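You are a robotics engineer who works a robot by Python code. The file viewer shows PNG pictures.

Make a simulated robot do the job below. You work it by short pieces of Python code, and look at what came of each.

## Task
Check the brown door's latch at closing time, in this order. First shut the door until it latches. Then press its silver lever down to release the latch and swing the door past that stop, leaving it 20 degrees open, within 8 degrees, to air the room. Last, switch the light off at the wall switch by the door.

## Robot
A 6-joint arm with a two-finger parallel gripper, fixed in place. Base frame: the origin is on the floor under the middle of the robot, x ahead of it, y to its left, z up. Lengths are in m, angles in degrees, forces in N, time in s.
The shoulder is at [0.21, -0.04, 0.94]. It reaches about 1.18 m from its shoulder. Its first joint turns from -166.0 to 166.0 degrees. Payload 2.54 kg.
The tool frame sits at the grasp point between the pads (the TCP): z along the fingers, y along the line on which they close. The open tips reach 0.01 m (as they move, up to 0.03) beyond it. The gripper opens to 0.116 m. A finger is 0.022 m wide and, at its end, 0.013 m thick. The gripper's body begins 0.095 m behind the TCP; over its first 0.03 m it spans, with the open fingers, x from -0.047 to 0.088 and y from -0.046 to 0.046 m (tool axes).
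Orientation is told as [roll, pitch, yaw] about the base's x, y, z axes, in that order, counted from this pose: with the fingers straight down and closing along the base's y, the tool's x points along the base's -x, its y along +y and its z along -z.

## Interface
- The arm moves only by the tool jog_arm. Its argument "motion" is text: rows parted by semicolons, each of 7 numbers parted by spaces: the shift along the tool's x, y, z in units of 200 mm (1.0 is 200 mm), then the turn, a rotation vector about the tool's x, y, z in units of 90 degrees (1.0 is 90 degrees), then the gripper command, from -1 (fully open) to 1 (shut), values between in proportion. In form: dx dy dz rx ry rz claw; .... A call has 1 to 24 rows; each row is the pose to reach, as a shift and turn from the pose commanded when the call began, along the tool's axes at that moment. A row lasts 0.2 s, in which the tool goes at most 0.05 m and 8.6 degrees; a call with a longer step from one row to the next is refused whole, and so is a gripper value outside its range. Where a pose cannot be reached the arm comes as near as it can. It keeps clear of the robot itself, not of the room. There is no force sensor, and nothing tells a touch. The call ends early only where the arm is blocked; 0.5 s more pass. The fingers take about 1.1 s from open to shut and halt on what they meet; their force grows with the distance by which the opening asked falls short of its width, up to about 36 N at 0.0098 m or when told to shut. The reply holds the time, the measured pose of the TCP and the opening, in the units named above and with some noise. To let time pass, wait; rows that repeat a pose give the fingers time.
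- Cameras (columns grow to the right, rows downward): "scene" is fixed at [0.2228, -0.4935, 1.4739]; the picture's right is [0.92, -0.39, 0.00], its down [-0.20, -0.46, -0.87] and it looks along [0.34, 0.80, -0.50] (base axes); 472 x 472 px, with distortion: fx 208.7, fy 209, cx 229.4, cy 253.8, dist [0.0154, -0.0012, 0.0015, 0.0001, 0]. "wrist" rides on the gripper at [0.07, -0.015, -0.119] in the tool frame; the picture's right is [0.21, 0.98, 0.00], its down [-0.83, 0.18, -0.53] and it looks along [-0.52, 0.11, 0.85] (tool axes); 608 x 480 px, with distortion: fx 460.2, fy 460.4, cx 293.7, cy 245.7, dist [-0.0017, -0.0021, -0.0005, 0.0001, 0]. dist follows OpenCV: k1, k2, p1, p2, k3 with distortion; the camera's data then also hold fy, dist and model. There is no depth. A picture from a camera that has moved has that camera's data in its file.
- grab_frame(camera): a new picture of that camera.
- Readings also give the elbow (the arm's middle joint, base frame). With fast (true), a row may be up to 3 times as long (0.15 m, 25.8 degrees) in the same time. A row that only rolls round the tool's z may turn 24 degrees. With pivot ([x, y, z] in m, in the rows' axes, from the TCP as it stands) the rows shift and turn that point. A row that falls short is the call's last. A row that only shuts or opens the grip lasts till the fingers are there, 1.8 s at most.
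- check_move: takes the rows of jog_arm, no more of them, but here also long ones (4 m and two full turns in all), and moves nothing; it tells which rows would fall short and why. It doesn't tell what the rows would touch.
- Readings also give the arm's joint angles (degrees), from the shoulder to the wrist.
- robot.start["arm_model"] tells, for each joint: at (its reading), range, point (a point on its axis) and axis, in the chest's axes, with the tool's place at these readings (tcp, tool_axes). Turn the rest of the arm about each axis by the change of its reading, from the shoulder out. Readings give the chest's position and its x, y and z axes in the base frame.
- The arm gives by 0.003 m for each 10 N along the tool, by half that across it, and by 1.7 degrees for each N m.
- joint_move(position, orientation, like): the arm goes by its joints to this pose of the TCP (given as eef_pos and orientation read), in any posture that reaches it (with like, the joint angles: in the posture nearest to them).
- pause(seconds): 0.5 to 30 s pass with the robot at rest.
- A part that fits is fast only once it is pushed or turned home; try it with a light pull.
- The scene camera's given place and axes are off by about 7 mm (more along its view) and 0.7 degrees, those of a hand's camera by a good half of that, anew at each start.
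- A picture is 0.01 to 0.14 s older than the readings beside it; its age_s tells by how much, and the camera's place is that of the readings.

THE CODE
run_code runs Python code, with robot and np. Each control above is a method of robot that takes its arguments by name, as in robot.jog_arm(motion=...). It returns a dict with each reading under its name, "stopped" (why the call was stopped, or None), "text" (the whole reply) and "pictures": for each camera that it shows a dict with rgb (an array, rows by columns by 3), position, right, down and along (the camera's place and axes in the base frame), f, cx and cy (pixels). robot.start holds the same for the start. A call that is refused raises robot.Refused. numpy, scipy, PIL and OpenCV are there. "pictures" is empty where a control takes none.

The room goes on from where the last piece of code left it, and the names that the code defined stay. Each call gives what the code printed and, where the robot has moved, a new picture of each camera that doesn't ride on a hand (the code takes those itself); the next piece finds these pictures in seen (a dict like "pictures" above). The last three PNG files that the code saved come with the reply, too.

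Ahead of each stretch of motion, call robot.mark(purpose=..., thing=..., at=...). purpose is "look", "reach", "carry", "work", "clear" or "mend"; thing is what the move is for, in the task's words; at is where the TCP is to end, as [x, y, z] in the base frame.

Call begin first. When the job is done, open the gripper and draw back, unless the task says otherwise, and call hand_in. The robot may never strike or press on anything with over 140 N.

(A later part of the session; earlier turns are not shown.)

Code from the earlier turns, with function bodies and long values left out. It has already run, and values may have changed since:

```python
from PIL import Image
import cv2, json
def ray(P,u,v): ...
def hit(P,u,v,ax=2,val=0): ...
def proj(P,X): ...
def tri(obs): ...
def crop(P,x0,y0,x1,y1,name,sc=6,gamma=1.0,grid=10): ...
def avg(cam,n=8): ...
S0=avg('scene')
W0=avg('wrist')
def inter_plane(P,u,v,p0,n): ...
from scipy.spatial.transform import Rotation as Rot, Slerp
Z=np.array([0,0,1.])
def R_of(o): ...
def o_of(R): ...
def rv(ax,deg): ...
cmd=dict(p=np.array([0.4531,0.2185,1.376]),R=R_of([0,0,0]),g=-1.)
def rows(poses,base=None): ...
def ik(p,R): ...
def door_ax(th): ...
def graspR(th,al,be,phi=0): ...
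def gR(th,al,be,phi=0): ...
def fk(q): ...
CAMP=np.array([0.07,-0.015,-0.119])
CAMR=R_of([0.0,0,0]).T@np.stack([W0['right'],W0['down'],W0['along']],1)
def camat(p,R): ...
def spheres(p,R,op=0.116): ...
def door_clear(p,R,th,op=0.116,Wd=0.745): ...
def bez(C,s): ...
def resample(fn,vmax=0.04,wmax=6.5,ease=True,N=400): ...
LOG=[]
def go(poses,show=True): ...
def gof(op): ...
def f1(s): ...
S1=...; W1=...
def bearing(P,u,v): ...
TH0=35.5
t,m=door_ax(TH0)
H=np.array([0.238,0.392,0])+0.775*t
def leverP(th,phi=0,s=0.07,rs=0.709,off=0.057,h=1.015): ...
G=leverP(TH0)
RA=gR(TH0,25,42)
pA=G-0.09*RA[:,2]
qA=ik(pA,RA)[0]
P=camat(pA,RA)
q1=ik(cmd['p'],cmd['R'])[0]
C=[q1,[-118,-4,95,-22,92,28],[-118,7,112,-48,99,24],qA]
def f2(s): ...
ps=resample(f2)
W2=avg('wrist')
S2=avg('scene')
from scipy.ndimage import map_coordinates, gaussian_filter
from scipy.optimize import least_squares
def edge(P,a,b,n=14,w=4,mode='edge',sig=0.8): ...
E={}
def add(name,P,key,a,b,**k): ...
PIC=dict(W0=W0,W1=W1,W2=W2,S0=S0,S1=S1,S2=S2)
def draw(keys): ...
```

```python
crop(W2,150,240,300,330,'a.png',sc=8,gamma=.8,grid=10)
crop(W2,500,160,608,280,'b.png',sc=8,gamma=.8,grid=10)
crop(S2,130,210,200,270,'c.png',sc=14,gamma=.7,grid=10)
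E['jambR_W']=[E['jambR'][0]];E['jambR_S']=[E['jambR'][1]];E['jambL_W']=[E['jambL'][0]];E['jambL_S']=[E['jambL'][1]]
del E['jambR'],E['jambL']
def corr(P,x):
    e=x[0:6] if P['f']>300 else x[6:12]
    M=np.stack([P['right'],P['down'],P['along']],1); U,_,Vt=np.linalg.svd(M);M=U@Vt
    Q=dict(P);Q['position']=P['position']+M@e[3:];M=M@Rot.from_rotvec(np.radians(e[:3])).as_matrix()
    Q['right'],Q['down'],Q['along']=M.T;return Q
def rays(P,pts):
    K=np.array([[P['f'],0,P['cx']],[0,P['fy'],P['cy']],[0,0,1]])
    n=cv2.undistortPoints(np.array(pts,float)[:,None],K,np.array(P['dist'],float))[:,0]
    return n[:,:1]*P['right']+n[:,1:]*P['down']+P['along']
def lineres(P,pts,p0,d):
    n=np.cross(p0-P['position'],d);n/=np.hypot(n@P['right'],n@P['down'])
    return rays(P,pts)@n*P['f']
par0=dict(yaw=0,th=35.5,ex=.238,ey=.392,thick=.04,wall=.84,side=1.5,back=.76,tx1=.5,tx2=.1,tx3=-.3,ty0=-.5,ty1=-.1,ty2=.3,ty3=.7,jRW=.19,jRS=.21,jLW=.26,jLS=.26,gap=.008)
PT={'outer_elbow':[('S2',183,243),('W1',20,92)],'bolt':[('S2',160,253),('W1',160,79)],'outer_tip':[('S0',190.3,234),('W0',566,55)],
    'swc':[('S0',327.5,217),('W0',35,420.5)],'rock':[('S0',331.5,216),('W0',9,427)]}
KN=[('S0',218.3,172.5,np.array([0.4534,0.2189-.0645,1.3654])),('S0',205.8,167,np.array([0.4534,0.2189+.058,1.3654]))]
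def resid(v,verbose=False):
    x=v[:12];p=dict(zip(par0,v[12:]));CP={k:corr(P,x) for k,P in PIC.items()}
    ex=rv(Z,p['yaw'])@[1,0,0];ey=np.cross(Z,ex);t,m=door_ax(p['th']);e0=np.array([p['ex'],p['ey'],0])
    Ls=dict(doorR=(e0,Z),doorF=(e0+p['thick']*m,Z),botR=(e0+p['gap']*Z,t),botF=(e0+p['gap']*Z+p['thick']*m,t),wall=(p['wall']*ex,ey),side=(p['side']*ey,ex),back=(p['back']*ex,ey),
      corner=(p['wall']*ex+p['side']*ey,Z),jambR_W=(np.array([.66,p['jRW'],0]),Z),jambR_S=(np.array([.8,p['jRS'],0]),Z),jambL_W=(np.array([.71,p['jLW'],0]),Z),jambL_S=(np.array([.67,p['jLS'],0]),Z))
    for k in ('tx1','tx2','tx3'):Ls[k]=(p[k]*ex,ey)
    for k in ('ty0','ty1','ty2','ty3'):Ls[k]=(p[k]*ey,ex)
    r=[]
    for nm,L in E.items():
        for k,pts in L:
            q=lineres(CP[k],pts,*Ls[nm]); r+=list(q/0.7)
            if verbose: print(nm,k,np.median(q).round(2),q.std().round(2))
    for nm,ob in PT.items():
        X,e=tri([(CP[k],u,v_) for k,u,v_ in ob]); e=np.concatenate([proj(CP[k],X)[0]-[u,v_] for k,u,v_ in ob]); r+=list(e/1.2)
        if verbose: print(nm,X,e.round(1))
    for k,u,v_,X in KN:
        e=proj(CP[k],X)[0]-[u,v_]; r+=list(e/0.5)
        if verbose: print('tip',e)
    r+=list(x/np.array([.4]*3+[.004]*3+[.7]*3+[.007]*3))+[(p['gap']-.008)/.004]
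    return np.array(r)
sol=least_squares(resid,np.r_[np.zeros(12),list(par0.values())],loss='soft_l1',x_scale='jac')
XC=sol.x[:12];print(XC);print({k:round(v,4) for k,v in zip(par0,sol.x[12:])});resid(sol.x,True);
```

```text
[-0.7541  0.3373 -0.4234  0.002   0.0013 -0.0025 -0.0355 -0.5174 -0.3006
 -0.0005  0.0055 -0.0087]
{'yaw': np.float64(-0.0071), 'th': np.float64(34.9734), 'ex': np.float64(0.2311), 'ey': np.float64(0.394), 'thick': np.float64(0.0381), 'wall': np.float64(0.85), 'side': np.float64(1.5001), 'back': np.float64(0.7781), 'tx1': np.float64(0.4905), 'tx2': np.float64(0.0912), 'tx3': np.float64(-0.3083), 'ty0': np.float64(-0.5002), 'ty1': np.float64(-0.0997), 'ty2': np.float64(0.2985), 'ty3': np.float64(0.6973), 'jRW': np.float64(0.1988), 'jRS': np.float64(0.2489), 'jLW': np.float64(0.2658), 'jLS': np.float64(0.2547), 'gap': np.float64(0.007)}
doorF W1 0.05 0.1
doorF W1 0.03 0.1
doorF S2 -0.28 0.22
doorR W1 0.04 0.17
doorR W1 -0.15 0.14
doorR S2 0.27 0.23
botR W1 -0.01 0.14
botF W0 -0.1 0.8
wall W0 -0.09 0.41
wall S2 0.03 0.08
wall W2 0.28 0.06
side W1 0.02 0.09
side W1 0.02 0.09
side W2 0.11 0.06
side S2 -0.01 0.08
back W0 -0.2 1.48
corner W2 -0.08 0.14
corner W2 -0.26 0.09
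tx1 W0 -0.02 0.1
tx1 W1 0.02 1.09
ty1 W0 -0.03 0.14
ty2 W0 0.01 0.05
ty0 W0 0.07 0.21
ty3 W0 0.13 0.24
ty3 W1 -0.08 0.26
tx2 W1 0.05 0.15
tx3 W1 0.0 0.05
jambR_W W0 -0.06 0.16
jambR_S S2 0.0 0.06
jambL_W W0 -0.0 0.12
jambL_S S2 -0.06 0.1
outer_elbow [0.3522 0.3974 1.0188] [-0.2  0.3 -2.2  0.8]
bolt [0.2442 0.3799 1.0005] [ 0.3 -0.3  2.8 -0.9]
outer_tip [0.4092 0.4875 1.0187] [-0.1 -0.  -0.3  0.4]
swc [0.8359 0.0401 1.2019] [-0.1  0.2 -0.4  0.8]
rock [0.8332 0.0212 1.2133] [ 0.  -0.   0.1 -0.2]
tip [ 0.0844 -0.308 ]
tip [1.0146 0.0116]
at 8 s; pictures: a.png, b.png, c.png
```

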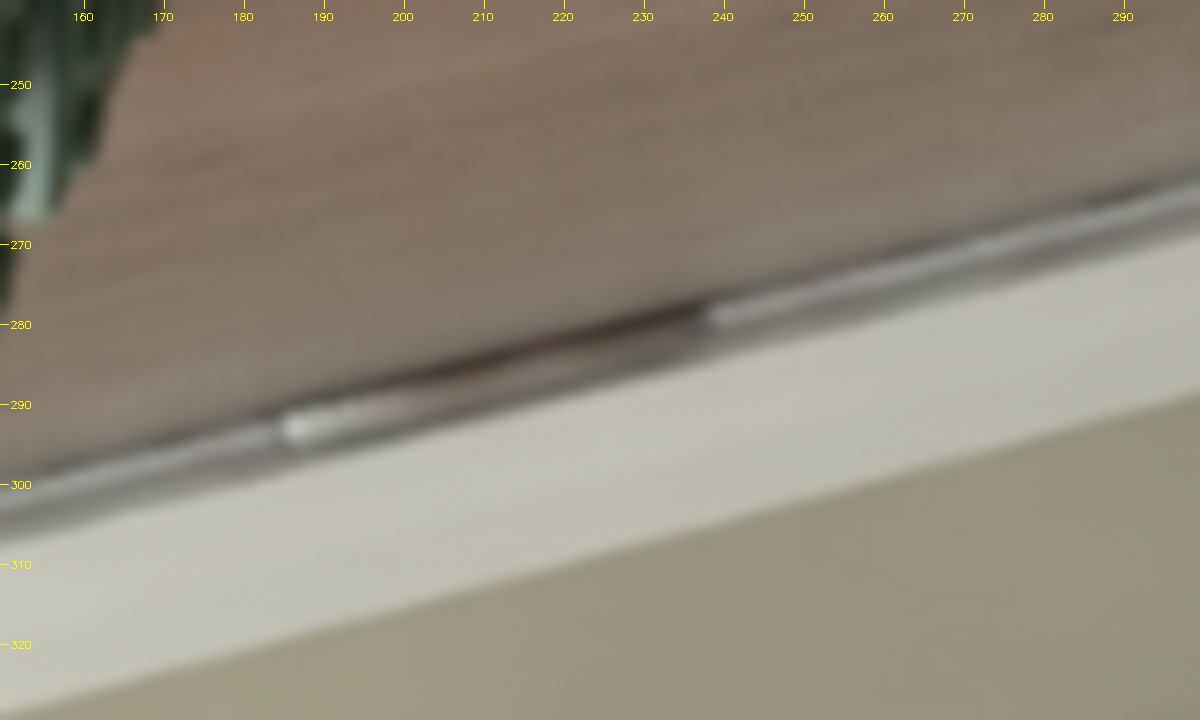

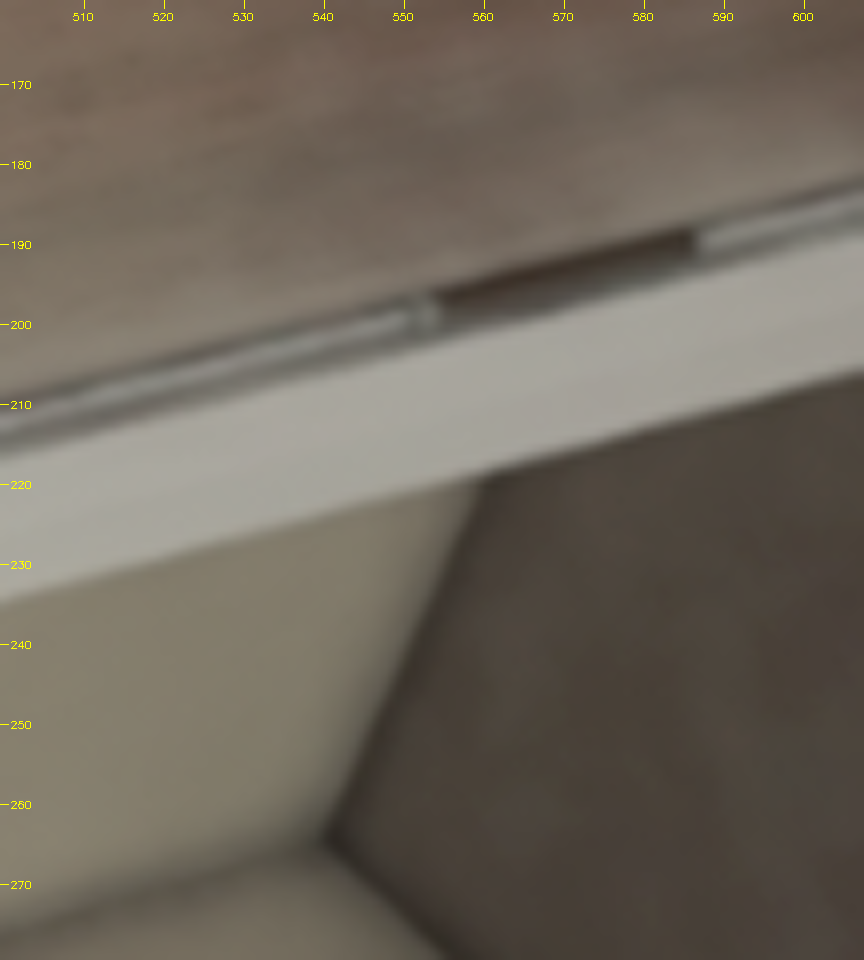

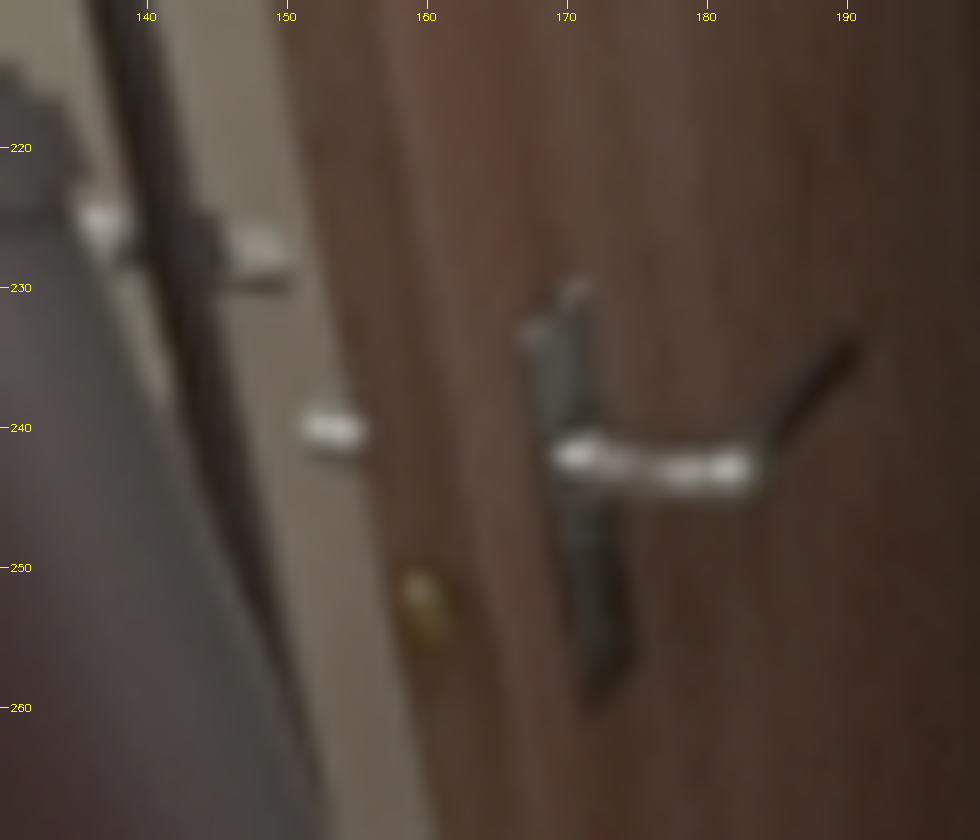

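```python
PP=dict(zip(par0,sol.x[12:]));TH0=PP['th'];t,m=door_ax(TH0);e0=np.array([PP['ex'],PP['ey'],0])
cW0,cW1,cW2,cS=[corr(P,XC) for P in (W0,W1,W2,S2)]
def dc(X): return np.array([(X-e0)@t,(X-e0)@m,X[2]])
for off in (0,-0.003,-0.006):
    for u,v in [(187,293),(236,280.8),(553,198.7),(586,190.3)]:
        X=inter_plane(cW2,u,v,e0+off*m,m);print(off,'knuckle',X,dc(X))
for u,v in [(170,294.3),(270,269.2),(520,204.5)]:
    X=inter_plane(cW2,u,v,e0,m);print('door hinge edge',X,dc(X))
for nm,(u,v) in dict(j1=(269.5,54),j2=(285,58),j3=(287,63),j4=(287.5,78),fj=(511,130.5),fj2=(505.5,138),fj3=(505,147)).items(): print(nm,hit(cW0,u,v))
print('jamb S',hit(cS,251,378.5),hit(cS,248,375))
for X in ([0.3522,0.3974,1.0188],[0.4092,0.4875,1.0187],[0.2442,0.3799,1.0005]): print(dc(np.array(X)))
print('outer spindle',dc(inter_plane(cS,170.5,242.2,e0+0.044*m,m)))
print('inner elbow',[ (dc(tri([(cW1,189,219),(cW2,314,v)])[0]),tri([(cW1,189,219),(cW2,314,v)])[1]) for v in (35,45,55)])
for u,v,wd in [(314,40,48),(310,70,44),(296,105,39),(283,135,33),(281,160,29.5),(280,178,26)]:
    for off in (-0.055,-0.058):
        X=inter_plane(cW2,u,v,e0+off*m,m);print((u,v),off,dc(X),'dia',round(wd/460*((X-cW2['position'])@cW2['along']),4))
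for u,v in [(533,2),(545,22),(556,40),(566,55)]:
    print('outer',dc(inter_plane(cW0,u,v,e0+0.094*m,m)),dc(hit(cW0,u,v,2,1.018)))
```

```text
0 knuckle [0.7024 1.0677 1.0954] [0.8223 0.     1.0954]
0 knuckle [0.7048 1.0712 1.001 ] [ 0.8265 -0.      1.001 ]
0 knuckle [0.7002 1.0647 0.2629] [0.8185 0.     0.2629]
0 knuckle [0.701  1.0657 0.1684] [ 0.8198 -0.      0.1684]
-0.003 knuckle [0.6895 1.0546 1.095 ] [ 0.8042 -0.003   1.095 ]
-0.003 knuckle [0.6919 1.058  1.0026] [ 0.8083 -0.003   1.0026]
-0.003 knuckle [0.6874 1.0516 0.2797] [ 0.8005 -0.003   0.2797]
-0.003 knuckle [0.6881 1.0526 0.1871] [ 0.8017 -0.003   0.1871]
-0.006 knuckle [0.6767 1.0415 1.0947] [ 0.786  -0.006   1.0947]
-0.006 knuckle [0.679  1.0448 1.0041] [ 0.7901 -0.006   1.0041]
-0.006 knuckle [0.6746 1.0385 0.2965] [ 0.7824 -0.006   0.2965]
-0.006 knuckle [0.6753 1.0395 0.2059] [ 0.7836 -0.006   0.2059]
door hinge edge [0.6838 1.0411 1.124 ] [0.7898 0.     1.124 ]
door hinge edge [0.6863 1.0447 0.9364] [ 0.7942 -0.      0.9364]
door hinge edge [0.6808 1.0368 0.3782] [ 0.7845 -0.      0.3782]
j1 [0.666  0.2002 0.    ]
j2 [0.6667 0.2488 0.    ]
j3 [0.6795 0.258  0.    ]
j4 [0.7227 0.2691 0.    ]
fj [0.7211 1.0346 0.    ]
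fj2 [0.7491 1.0287 0.    ]
fj3 [0.7787 1.042  0.    ]
jamb S [0.6724 0.2021 0.    ] [0.6641 0.2313 0.    ]
[0.0723 0.0973 1.0188]
[0.1788 0.0923 1.0187]
[-0.004   0.0188  1.0005]
outer spindle [0.0548 0.044  1.0274]
inner elbow [(array([ 0.0668, -0.0559,  1.0245]), [array([ 0.1, -1.4]), array([-1.8,  3.4])]), (array([ 0.069 , -0.0567,  1.0235]), [array([-0. ,  0.2]), array([ 0.2, -0.4])]), (array([ 0.0712, -0.0574,  1.0226]), [array([-0.1,  1.8]), array([ 2.1, -4.3])])]
(314, 40) -0.055 [ 0.069  -0.055   1.0231] dia 0.0155
(314, 40) -0.058 [ 0.0649 -0.058   1.0249] dia 0.015
(310, 70) -0.055 [ 0.0852 -0.055   1.0211] dia 0.0157
(310, 70) -0.058 [ 0.0805 -0.058   1.0229] dia 0.0152
(296, 105) -0.055 [ 0.1078 -0.055   1.0223] dia 0.0157
(296, 105) -0.058 [ 0.1024 -0.058   1.0242] dia 0.0152
(283, 135) -0.055 [ 0.1322 -0.055   1.0242] dia 0.015
(283, 135) -0.058 [ 0.126 -0.058  1.026] dia 0.0145
(281, 160) -0.055 [ 0.1599 -0.055   1.0212] dia 0.0151
(281, 160) -0.058 [ 0.1528 -0.058   1.0231] dia 0.0146
(280, 178) -0.055 [ 0.1849 -0.055   1.0182] dia 0.0147
(280, 178) -0.058 [ 0.177  -0.058   1.0202] dia 0.0142
outer [0.1149 0.094  1.016 ] [0.1142 0.0946 1.018 ]
outer [0.1373 0.094  1.0185] [0.1375 0.0939 1.018 ]
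outer [0.1579 0.094  1.0213] [0.1595 0.093  1.018 ]
outer [0.175  0.094  1.0258] [0.179  0.0917 1.018 ]
at 8 s; pictures: none, as the robot has not moved
```

```python
Tcam=dict(W0);Tcam['position']=CAMP.copy();Tcam['right'],Tcam['down'],Tcam['along']=CAMR.T;Tcam=corr(Tcam,XC)
for nm,(u,v),y in [('L tip a',(199,137),-.03),('L tip b',(194,194),-.03),('R tip a',(373,175),.03),('R tip b',(354,227),.03),('R base a',(385,206),.03),('R base b',(365,259),.03),('R2 a',(391,218),.03),('R2 base',(404,250),.03)]:
    print(nm,hit(Tcam,u,v,1,y))
for nm,(u,v),y in [('L tip a',(95,137),-.058),('L tip b',(95,201),-.058),('R tip a',(463,214),.058),('R tip b',(436,269),.058)]:
    print('open',nm,hit(Tcam,u,v,1,y))
H=e0+0.786*t-0.005*m; print(H)
def leverP(th,phi=0,s=0.08,rs=0.726,off=0.051,h=1.0235):
    t,m=door_ax(th); return H-rs*t-off*m+h*Z+rv(m,-phi)@(s*t)
G=leverP(TH0);print(G,dc(G))
for al,be in [(25,42),(20,38),(20,35),(15,35)]:
    R=gR(TH0,al,be)
    tips=[G+R@[sx*.011,sy*(op/2+.013),zz] for sx in(-1,1) for sy in (-1,1) for op,zz in ((.06,.018),(.015,.025))]
    print(al,be,'tip gap',-max(dc(x)[1] for x in tips))
    for th,phi in [(TH0,0),(10,0),(0,0),(0,40),(5,40),(20,0)]:
        print('   ',th,phi,ik(leverP(th,phi),gR(th,al,be,phi))[0].round(0))
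```

```text
L tip a [ 0.0166 -0.03    0.0145]
L tip b [-0.0059 -0.03    0.0197]
R tip a [0.0108 0.03   0.0287]
R tip b [-0.0118  0.03    0.0297]
R base a [0.0113 0.03   0.0046]
R base b [-0.0091  0.03    0.0044]
R2 a [ 0.0121  0.03   -0.0043]
R2 base [ 0.0126  0.03   -0.0221]
open L tip a [ 0.0134 -0.058   0.006 ]
open L tip b [-0.0076 -0.058   0.0056]
open R tip a [0.0114 0.058  0.0105]
open R tip b [-0.0115  0.058   0.0105]
[0.6775 1.0409 0.    ]
[0.2654 0.5408 1.0235] [ 0.14   -0.056   1.0235]
25 42 tip gap 0.019033270715115524
    34.97342412813913 0 [-108.   22.  130.  -72.   98.   20.]
    10 0 [-70.  -4. 136. -60.  39.  -6.]
    0 0 [-47.  -0. 136.  -7.  18. -65.]
    0 40 [-54.   2. 129. -28.  49. -71.]
    5 40 [-63.   0. 129. -37.  57. -57.]
    20 0 [-92.   3. 136. -70.  68.  10.]
20 38 tip gap 0.02160049381431835
    34.97342412813913 0 [-108.   25.  130.  -74.  102.   16.]
    10 0 [-73.  -1. 139. -68.  46.  -3.]
    0 0 [-50.   1. 139. -33.  19. -42.]
    0 40 [-56.   3. 132. -36.  48. -68.]
    5 40 [-65.   2. 132. -45.  58. -54.]
    20 0 [-93.   6. 138. -74.  74.   8.]
20 35 tip gap 0.02150877248158179
    34.97342412813913 0 [-107.   26.  129.  -73.  105.   16.]
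    10 0 [-75.  -0. 138. -69.  50.  -2.]
    0 0 [-52.   1. 138. -43.  22. -33.]
    0 40 [-57.   4. 133. -41.  51. -64.]
    5 40 [-66.   3. 133. -48.  60. -52.]
    20 0 [-94.   7. 137. -73.  77.   8.]
15 35 tip gap 0.024534103760893898
    34.97342412813913 0 [-108.   28.  131.  -77.  106.   12.]
    10 0 [-76.   2. 142. -74.  51.  -1.]
    0 0 [-53.   3. 142. -53.  21. -26.]
    0 40 [-57.   4. 136. -43.  47. -65.]
    5 40 [-66.   3. 136. -51.  57. -53.]
    20 0 [-94.  10. 140. -78.  79.   6.]
at 8 s; pictures: none, as the robot has not moved
```

```python
def tcp_from(P):
    M=np.stack([P['right'],P['down'],P['along']],1);R=M@np.linalg.inv(CAMR);U,_,Vt=np.linalg.svd(R);R=U@Vt
    return P['position']-R@CAMP,R
for P,L in ((W1,LOG[0]),(W2,LOG[1])):
    p,R=tcp_from(P);print((p-L[0])*1000,Rot.from_matrix(R@L[1].T).as_rotvec(degrees=True))
print(tcp_from(W0)[0])
AL,BE=22,33
def leverP(th,phi=0,s=0.08,rs=0.726,off=0.051,h=1.0225):
    t,m=door_ax(th); return H-rs*t-off*m+h*Z+rv(m,-phi)@(s*t)
OFF=np.array([0,0,0.002])
def hold(th,phi=0):
    R=gR(th,AL,BE,phi); return leverP(th,phi)-0.005*R[:,2]-OFF,R
pG,RG=hold(TH0)
p0,R0=cmd['p'].copy(),cmd['R'].copy();sl=Slerp([0,1],Rot.from_matrix([R0,RG]))
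def f3(s): return bez([p0,pG-0.04*RG[:,2],pG],s),sl(min(1,s*1.1)).as_matrix(),gof(0.06-0.018*s)
ps=resample(f3,vmax=0.022)
for p,R,g in ps: print(p,ik(p,R)[0].round(0),R.T@(leverP(TH0)-p))
robot.mark(purpose='reach',thing="the brown door's silver lever",at=[float(x) for x in pG.round(3)])
r=go(ps)
W3=avg('wrist')
crop(W3,0,0,608,480,'a.png',sc=2,gamma=.8,grid=50)
c=corr(W3,XC);print(proj(c,[leverP(TH0,s=s) for s in (0.02,0.05,0.08,0.12)]))
p,R=tcp_from(W3);print((p-cmd['p'])*1000)
```

```text
[ 2.3354 -1.0123  1.6953] [-0.0931 -0.0848 -0.0424]
[-0.29   -0.2875  4.8934] [ 0.0882 -0.1662 -0.0607]
[0.4527 0.219  1.376 ]
[0.1951 0.5263 1.0411] [-115.   22.  126.  -71.  106.   22.] [-0.0057 -0.0034  0.0739]
[0.2133 0.5333 1.0364] [-112.   24.  127.  -71.  106.   21.] [-0.0033 -0.0027  0.0543]
[0.2321 0.5381 1.031 ] [-110.   25.  127.  -71.  106.   20.] [-0.0015 -0.0021  0.0344]
[0.2511 0.5405 1.0252] [-108.   26.  127.  -71.  107.   18.] [-0.0006 -0.0019  0.0144]
[0.2607 0.5408 1.0221] [-107.   26.  128.  -71.  106.   18.] [-0.0004 -0.0019  0.0044]
time_s: 9.7
eef_pos: [0.2601, 0.5423, 1.0236]
orientation: [-71.2, -12.0, 86.0]
opening: 0.0421
joint angles: [-107.4, 25.7, 0.0, 127.2, -70.8, 106.4, 18.3]
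elbow: [0.1528, 0.1449, 1.3413]
joints allow a turn about the tool's z of: [150.0, -190.0]
chest position: [0.2098, 0.002, 0.9389]
chest axes: [[1.0, 0.0, -0.0003], [0.0, 1.0, -0.0014], [0.0003, 0.0014, 1.0]]
stopped None err mm [-0.5807  1.5255  1.5291] rot [ 0.2325  0.0637 -0.0628]
[[335.1448  83.023 ]
 [304.071  165.8367]
 [284.5659 217.8191]
 [267.6124 263.0012]]
[ 0.2718 -0.0386  2.4894]
at 10 s; pictures: scene, a.png
```

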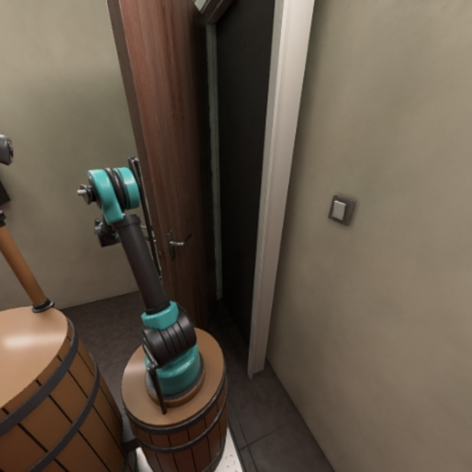

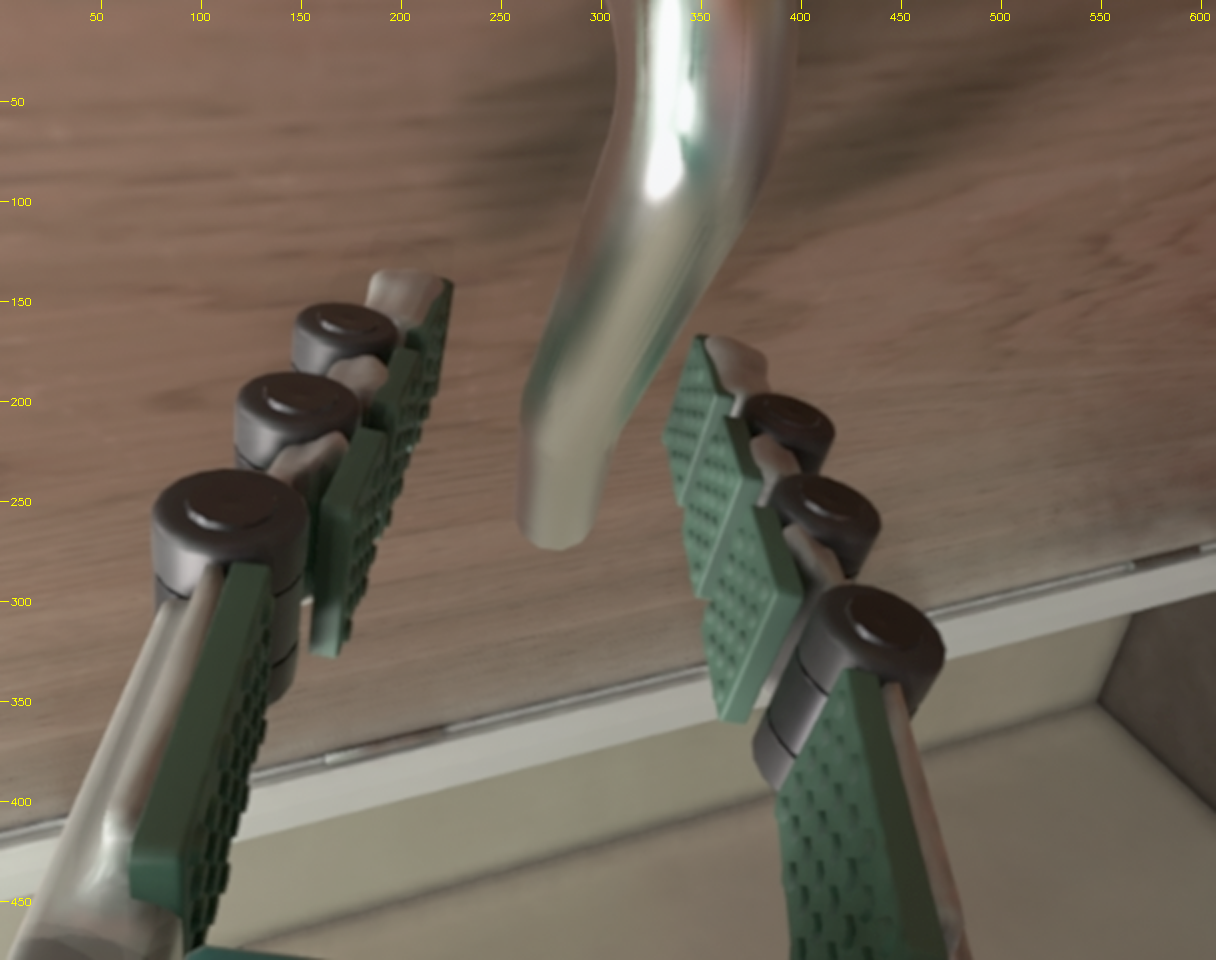

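```python
robot.mark(purpose='reach',thing="the brown door's silver lever",at=[float(x) for x in pG.round(3)])
r=go([(cmd['p'],cmd['R'],1.0)])
W4=avg('wrist')
crop(W4,0,0,608,480,'a.png',sc=2,gamma=.8,grid=50)
p,R=tcp_from(W4);print((p-cmd['p'])*1000,Rot.from_matrix(R@cmd['R'].T).as_rotvec(degrees=True))
```

```text
time_s: 10.7
eef_pos: [0.2617, 0.5424, 1.0216]
orientation: [-70.5, -11.3, 86.2]
opening: 0.0166
joint angles: [-107.3, 25.6, 0.0, 127.0, -70.1, 106.2, 17.7]
elbow: [0.1531, 0.1431, 1.3406]
joints allow a turn about the tool's z of: [150.0, -190.0]
chest position: [0.2099, 0.0023, 0.9389]
chest axes: [[1.0, 0.0, -0.0004], [0.0, 1.0, -0.0017], [0.0004, 0.0017, 1.0]]
stopped None err mm [ 1.0193  1.6255 -0.4709] rot [-0.4198  0.7956  0.2767]
[ 0.7858 -0.6363  1.5228] [-0.456   0.7237  0.2467]
at 11 s; pictures: scene, a.png
```

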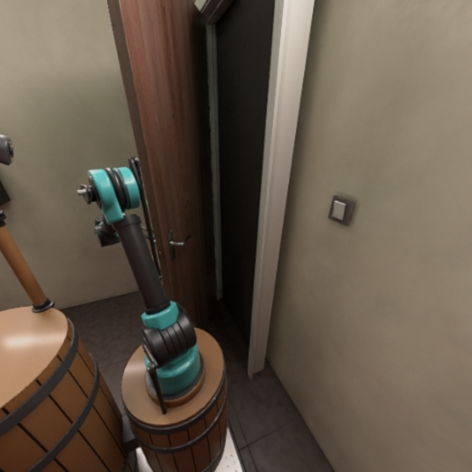

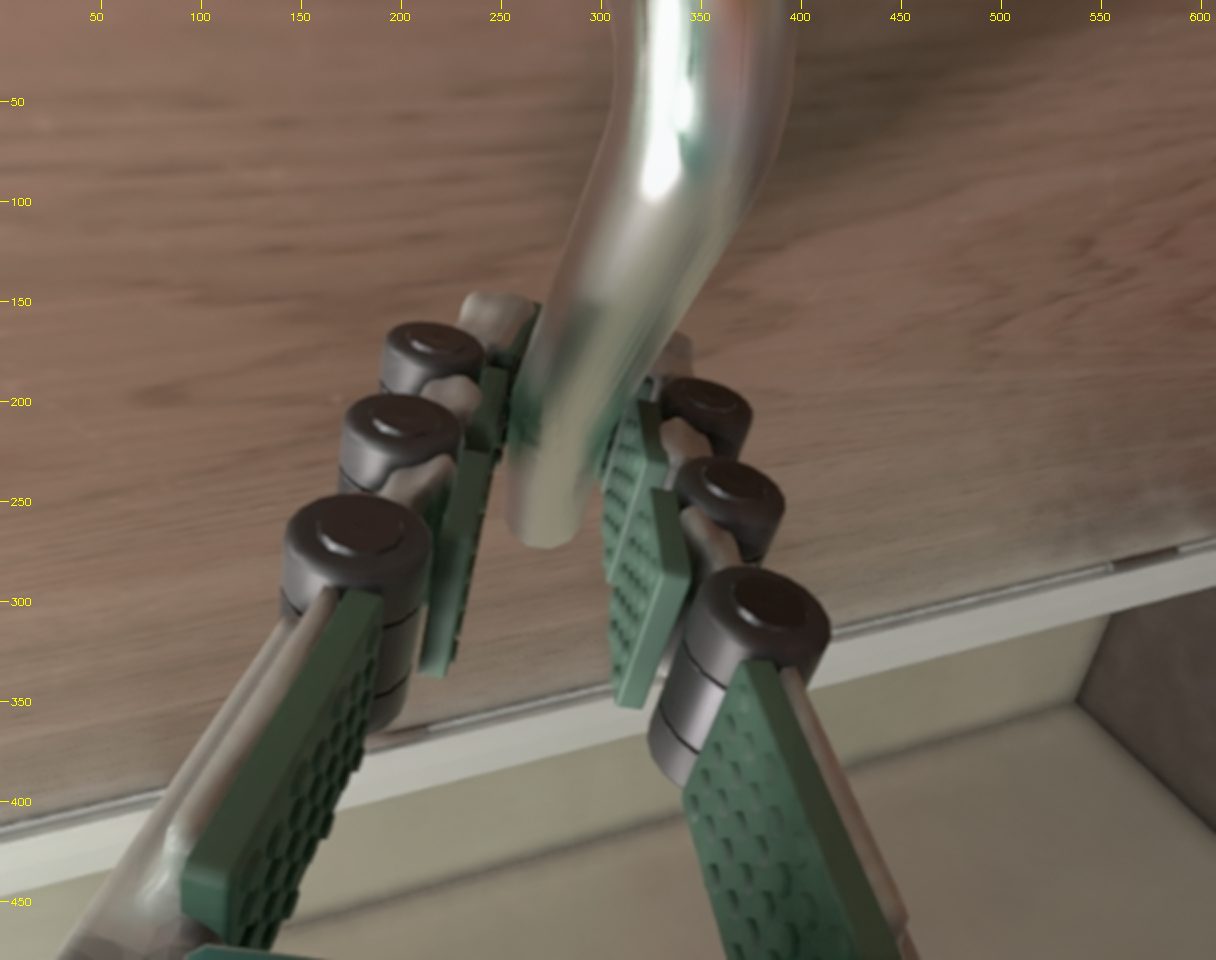

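```python
def swing(th0,th1,n,phi0=0,phi1=0):
    out=[]
    w=np.ones(n);w[0]=w[-1]=.35;w[1]=w[-2]=.75
    for s in np.cumsum(w)/w.sum():
        out.append((*hold(th0+(th1-th0)*s,phi0+(phi1-phi0)*s),1.0))
    return out
ps=swing(TH0,2.5,17)
ck=robot.check_move(motion=rows(ps))['text'];print(ck)
def state(name='a.png'):
    Wn=avg('wrist',10);p,R=tcp_from(Wn)
    d=p-cmd['p'];print('avg err mm',d*1000,'rot',Rot.from_matrix(R@cmd['R'].T).as_rotvec(degrees=True),'p',p)
    crop(Wn,0,0,608,480,name,sc=2,gamma=.8,grid=50);return Wn
if 'every row' in ck:
    robot.mark(purpose='work',thing='shut the brown door',at=[float(x) for x in hold(0)[0].round(3)])
    r=go(ps)
    W5=state();S5=avg('scene');crop(S5,170,130,330,330,'b.png',sc=6,gamma=.8,grid=20)
```

```text
every row is in reach
time_s: 14.5
eef_pos: [0.5955, 0.3967, 1.0224]
orientation: [-70.5, -11.0, 119.3]
opening: 0.0166
joint angles: [-58.4, -1.9, 0.0, 135.4, -50.9, 31.2, -23.1]
elbow: [0.2027, -0.0519, 1.383]
joints allow a turn about the tool's z of: [190.0, -150.0]
chest position: [0.2103, 0.0018, 0.9388]
chest axes: [[1.0, 0.0001, -0.0009], [-0.0001, 1.0, -0.0011], [0.0009, 0.0011, 1.0]]
stopped None err mm [1.1299 1.5232 0.3291] rot [-1.0466  0.2968  0.9012]
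avg err mm [1.5752 0.9139 2.4971] rot [-0.9056  0.2078  0.8609] p [0.5959 0.3961 1.0246]
at 14 s; pictures: scene, a.png, b.png
```

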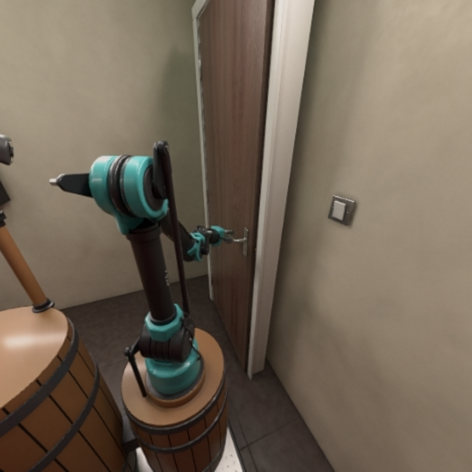

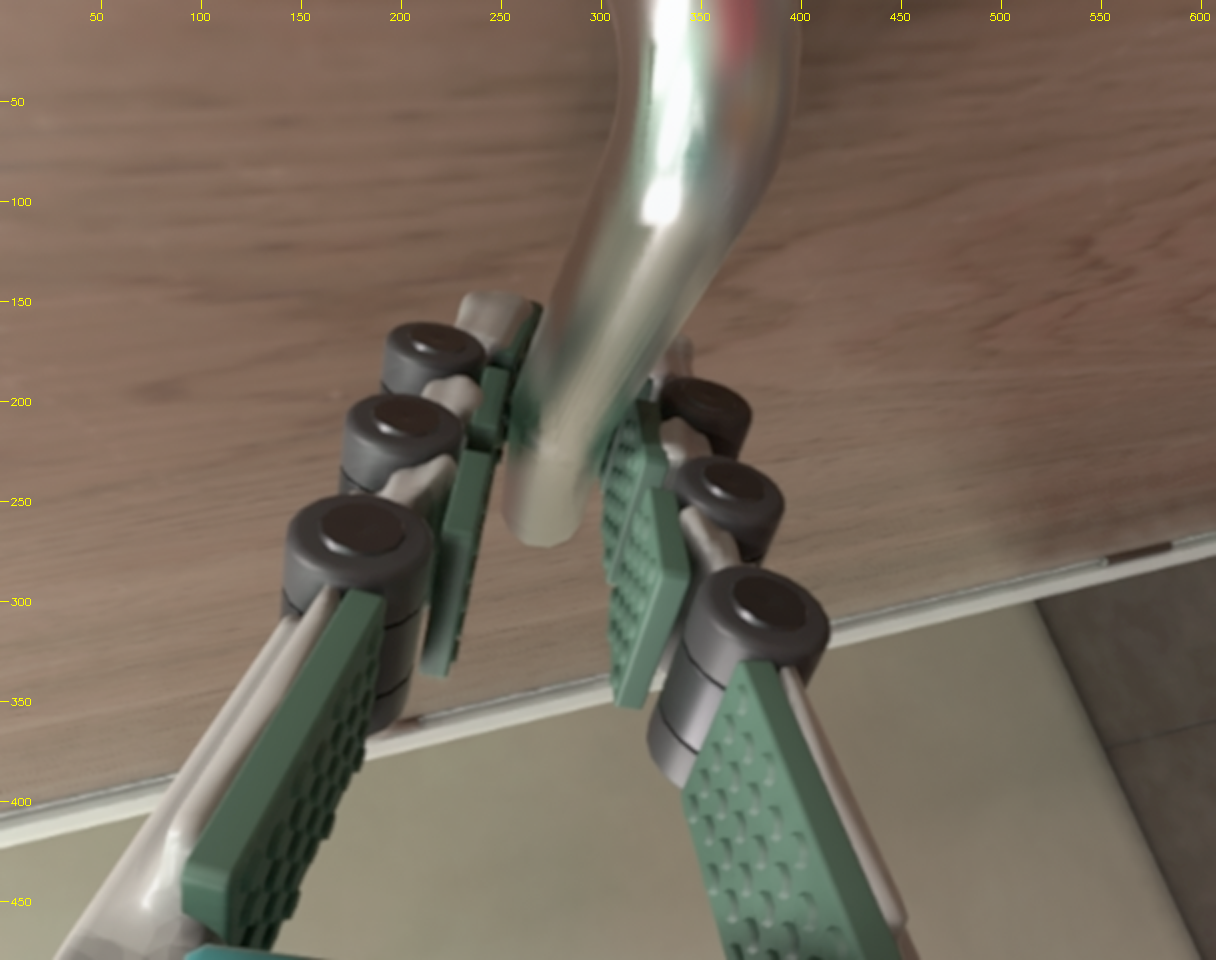

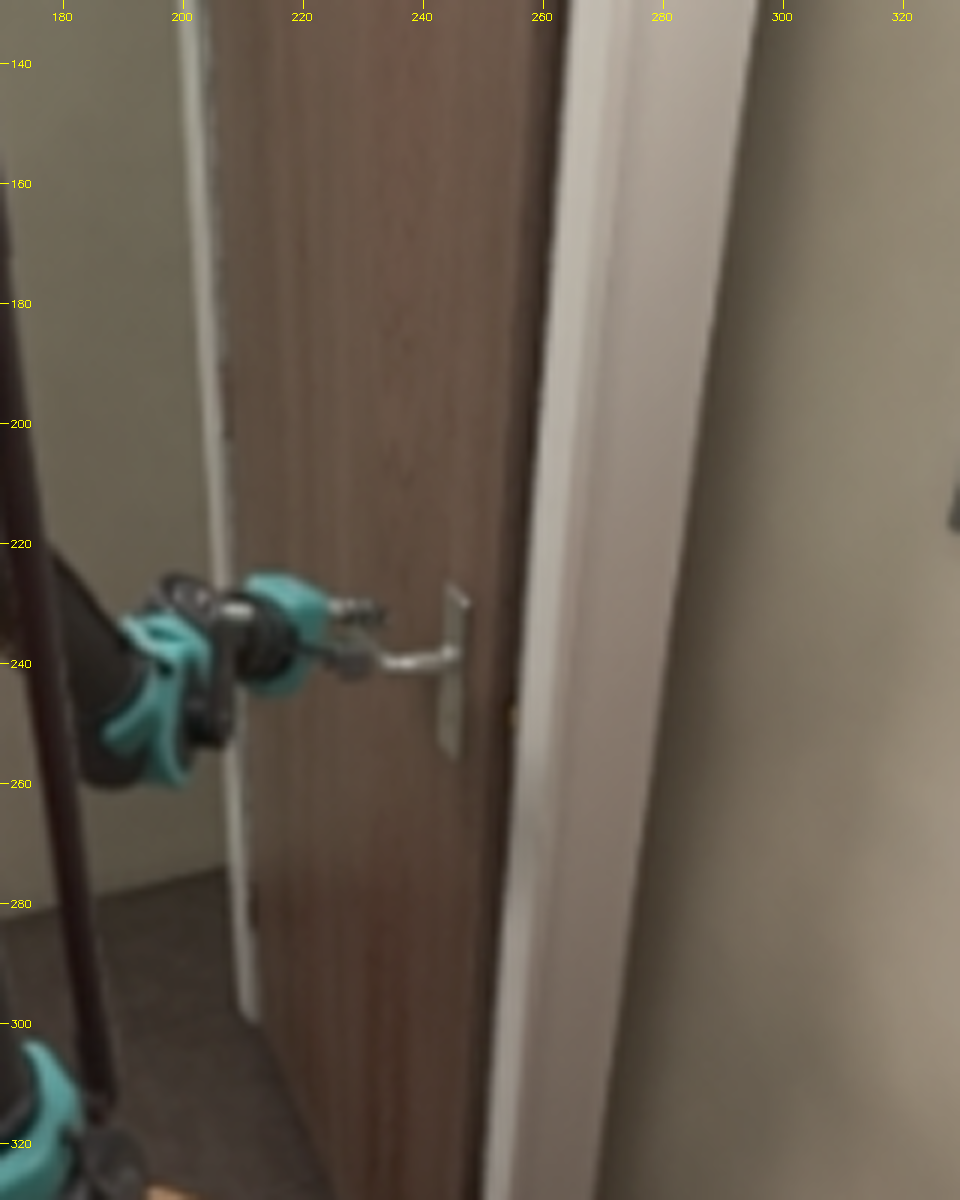

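```python
robot.mark(purpose='work',thing='shut the brown door until it latches',at=[float(x) for x in hold(-0.5)[0].round(3)])
ps=[(*hold(th),1.0) for th in (2.0,1.3,0.6,0.0,-0.35,-0.5)]
r=go(ps)
W6=state();S6=avg('scene');crop(S6,170,130,330,330,'b.png',sc=6,gamma=.8,grid=20)
```

```text
time_s: 16.1
eef_pos: [0.6204, 0.3917, 1.0185]
orientation: [-71.3, -11.0, 122.1]
opening: 0.015
joint angles: [-53.0, -0.3, 0.0, 136.9, -41.9, 24.9, -33.6]
elbow: [0.2074, -0.0453, 1.3856]
joints allow a turn about the tool's z of: [200.0, -140.0]
chest position: [0.2097, 0.002, 0.9389]
chest axes: [[1.0, -0.0001, -0.0002], [0.0001, 1.0, -0.0014], [0.0002, 0.0014, 1.0]]
stopped None err mm [-7.8779 -0.0109 -3.5709] rot [-0.6467 -0.4229  0.5433]
avg err mm [-8.3718 -0.9332 -2.454 ] rot [-0.5001 -0.471   0.5026] p [0.6199 0.3908 1.0196]
at 16 s; pictures: scene, a.png, b.png
```

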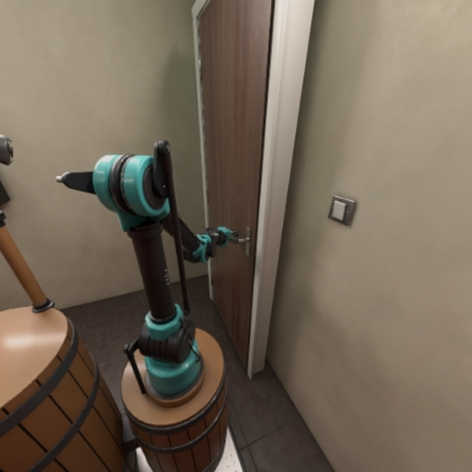

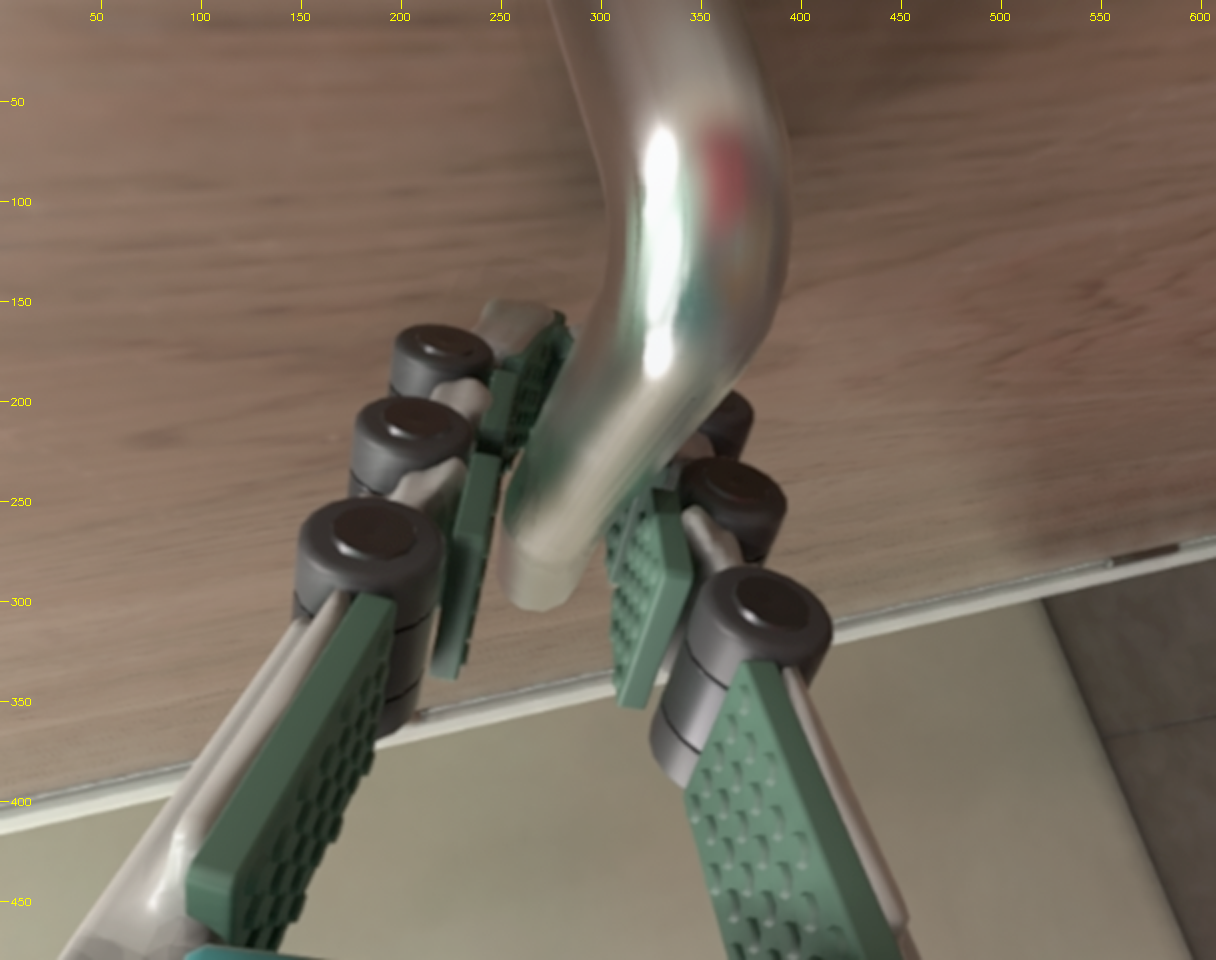

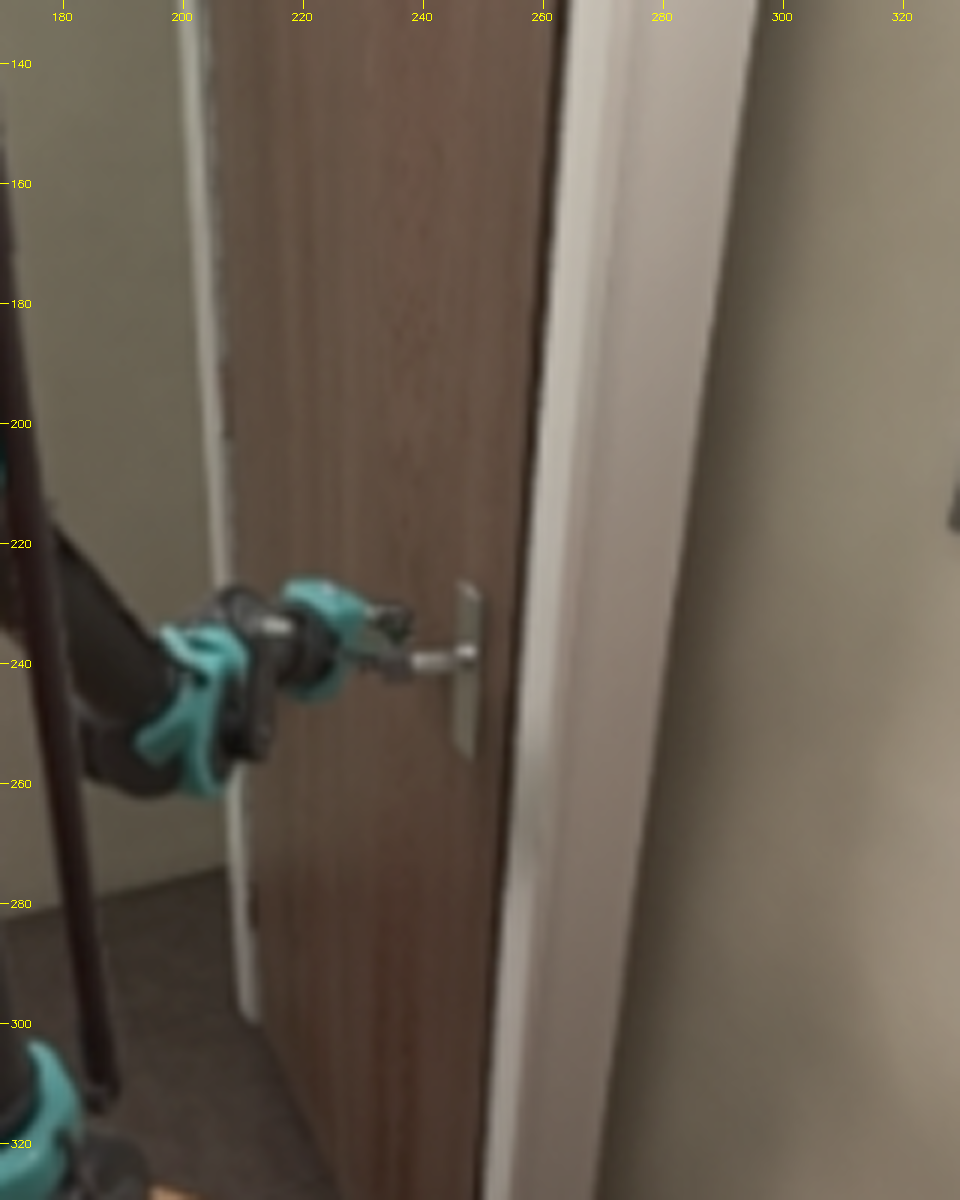

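```python
crop(S6,180,0,300,110,'a.png',sc=9,gamma=.7,grid=10)
crop(S6,200,280,280,390,'b.png',sc=9,gamma=.6,grid=10)
both=np.hstack([S5['rgb'][215:275,230:275],S6['rgb'][215:275,230:275]])
crop(both,0,0,90,60,'c.png',sc=14,gamma=.7,grid=0)
def doorpt(th,a,b,z):
    t,m=door_ax(th);return H-(0.786-a)*t+(0.005+b)*m+z*Z
for th in (2.5,2,1.5,1,0.5,0):
    print(th,proj(cS,[doorpt(th,0.06,-0.006,1.0225),doorpt(th,0,0,1.3),doorpt(th,0,0,0.007),doorpt(th,0,0,1.7)]).round(1).tolist())
for Sx in (S5,S6):
    print(Sx['rgb'][180,250:268].mean(1).round(0)); print(Sx['rgb'][60,258:276].mean(1).round(0))
for nm,Wx,(u,v) in (('W4',W4,(271,262)),('W5',W5,(270,261)),('W6',W6,(268.5,293))):
    c=corr(Wx,XC);print(nm,hit(c,u,v,1,0.435) if nm!='W4' else dc(inter_plane(c,u,v,e0-0.056*m,m)))
```

```text
2.5 [[245.8, 239.2], [256.1, 182.7], [244.5, 372.1], [264.9, 44.2]]
2 [[247.0, 239.0], [257.6, 182.5], [245.4, 371.8], [266.9, 44.4]]
1.5 [[248.2, 238.8], [259.1, 182.4], [246.2, 371.4], [268.9, 44.7]]
1 [[249.3, 238.6], [260.6, 182.3], [247.1, 371.1], [270.8, 45.0]]
0.5 [[250.5, 238.4], [262.1, 182.1], [248.0, 370.7], [272.8, 45.3]]
0 [[251.6, 238.2], [263.6, 182.0], [248.8, 370.3], [274.7, 45.6]]
[ 64.  62.  61.  62.  63.  60.  47.  42.  36.  32.  31.  80. 150. 162.
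 161. 161. 160. 151.]
[105. 104. 104. 106. 105.  74.  60.  58.  51.  42.  32.  36.  90. 161.
 184. 188. 192. 196.]
[ 65.  65.  65.  63.  61.  59.  58.  61.  54.  33.  28.  84. 160. 169.
 166. 165. 163. 153.]
[ 95.  93.  96. 103. 105. 105. 106. 108. 104.  58.  26.  34.  95. 170.
 190. 193. 195. 198.]
W4 [ 0.178  -0.056   1.0198]
W5 [0.6    0.435  1.0214]
W6 [0.6111 0.435  1.0192]
at 16 s; pictures: a.png, b.png, c.png
```

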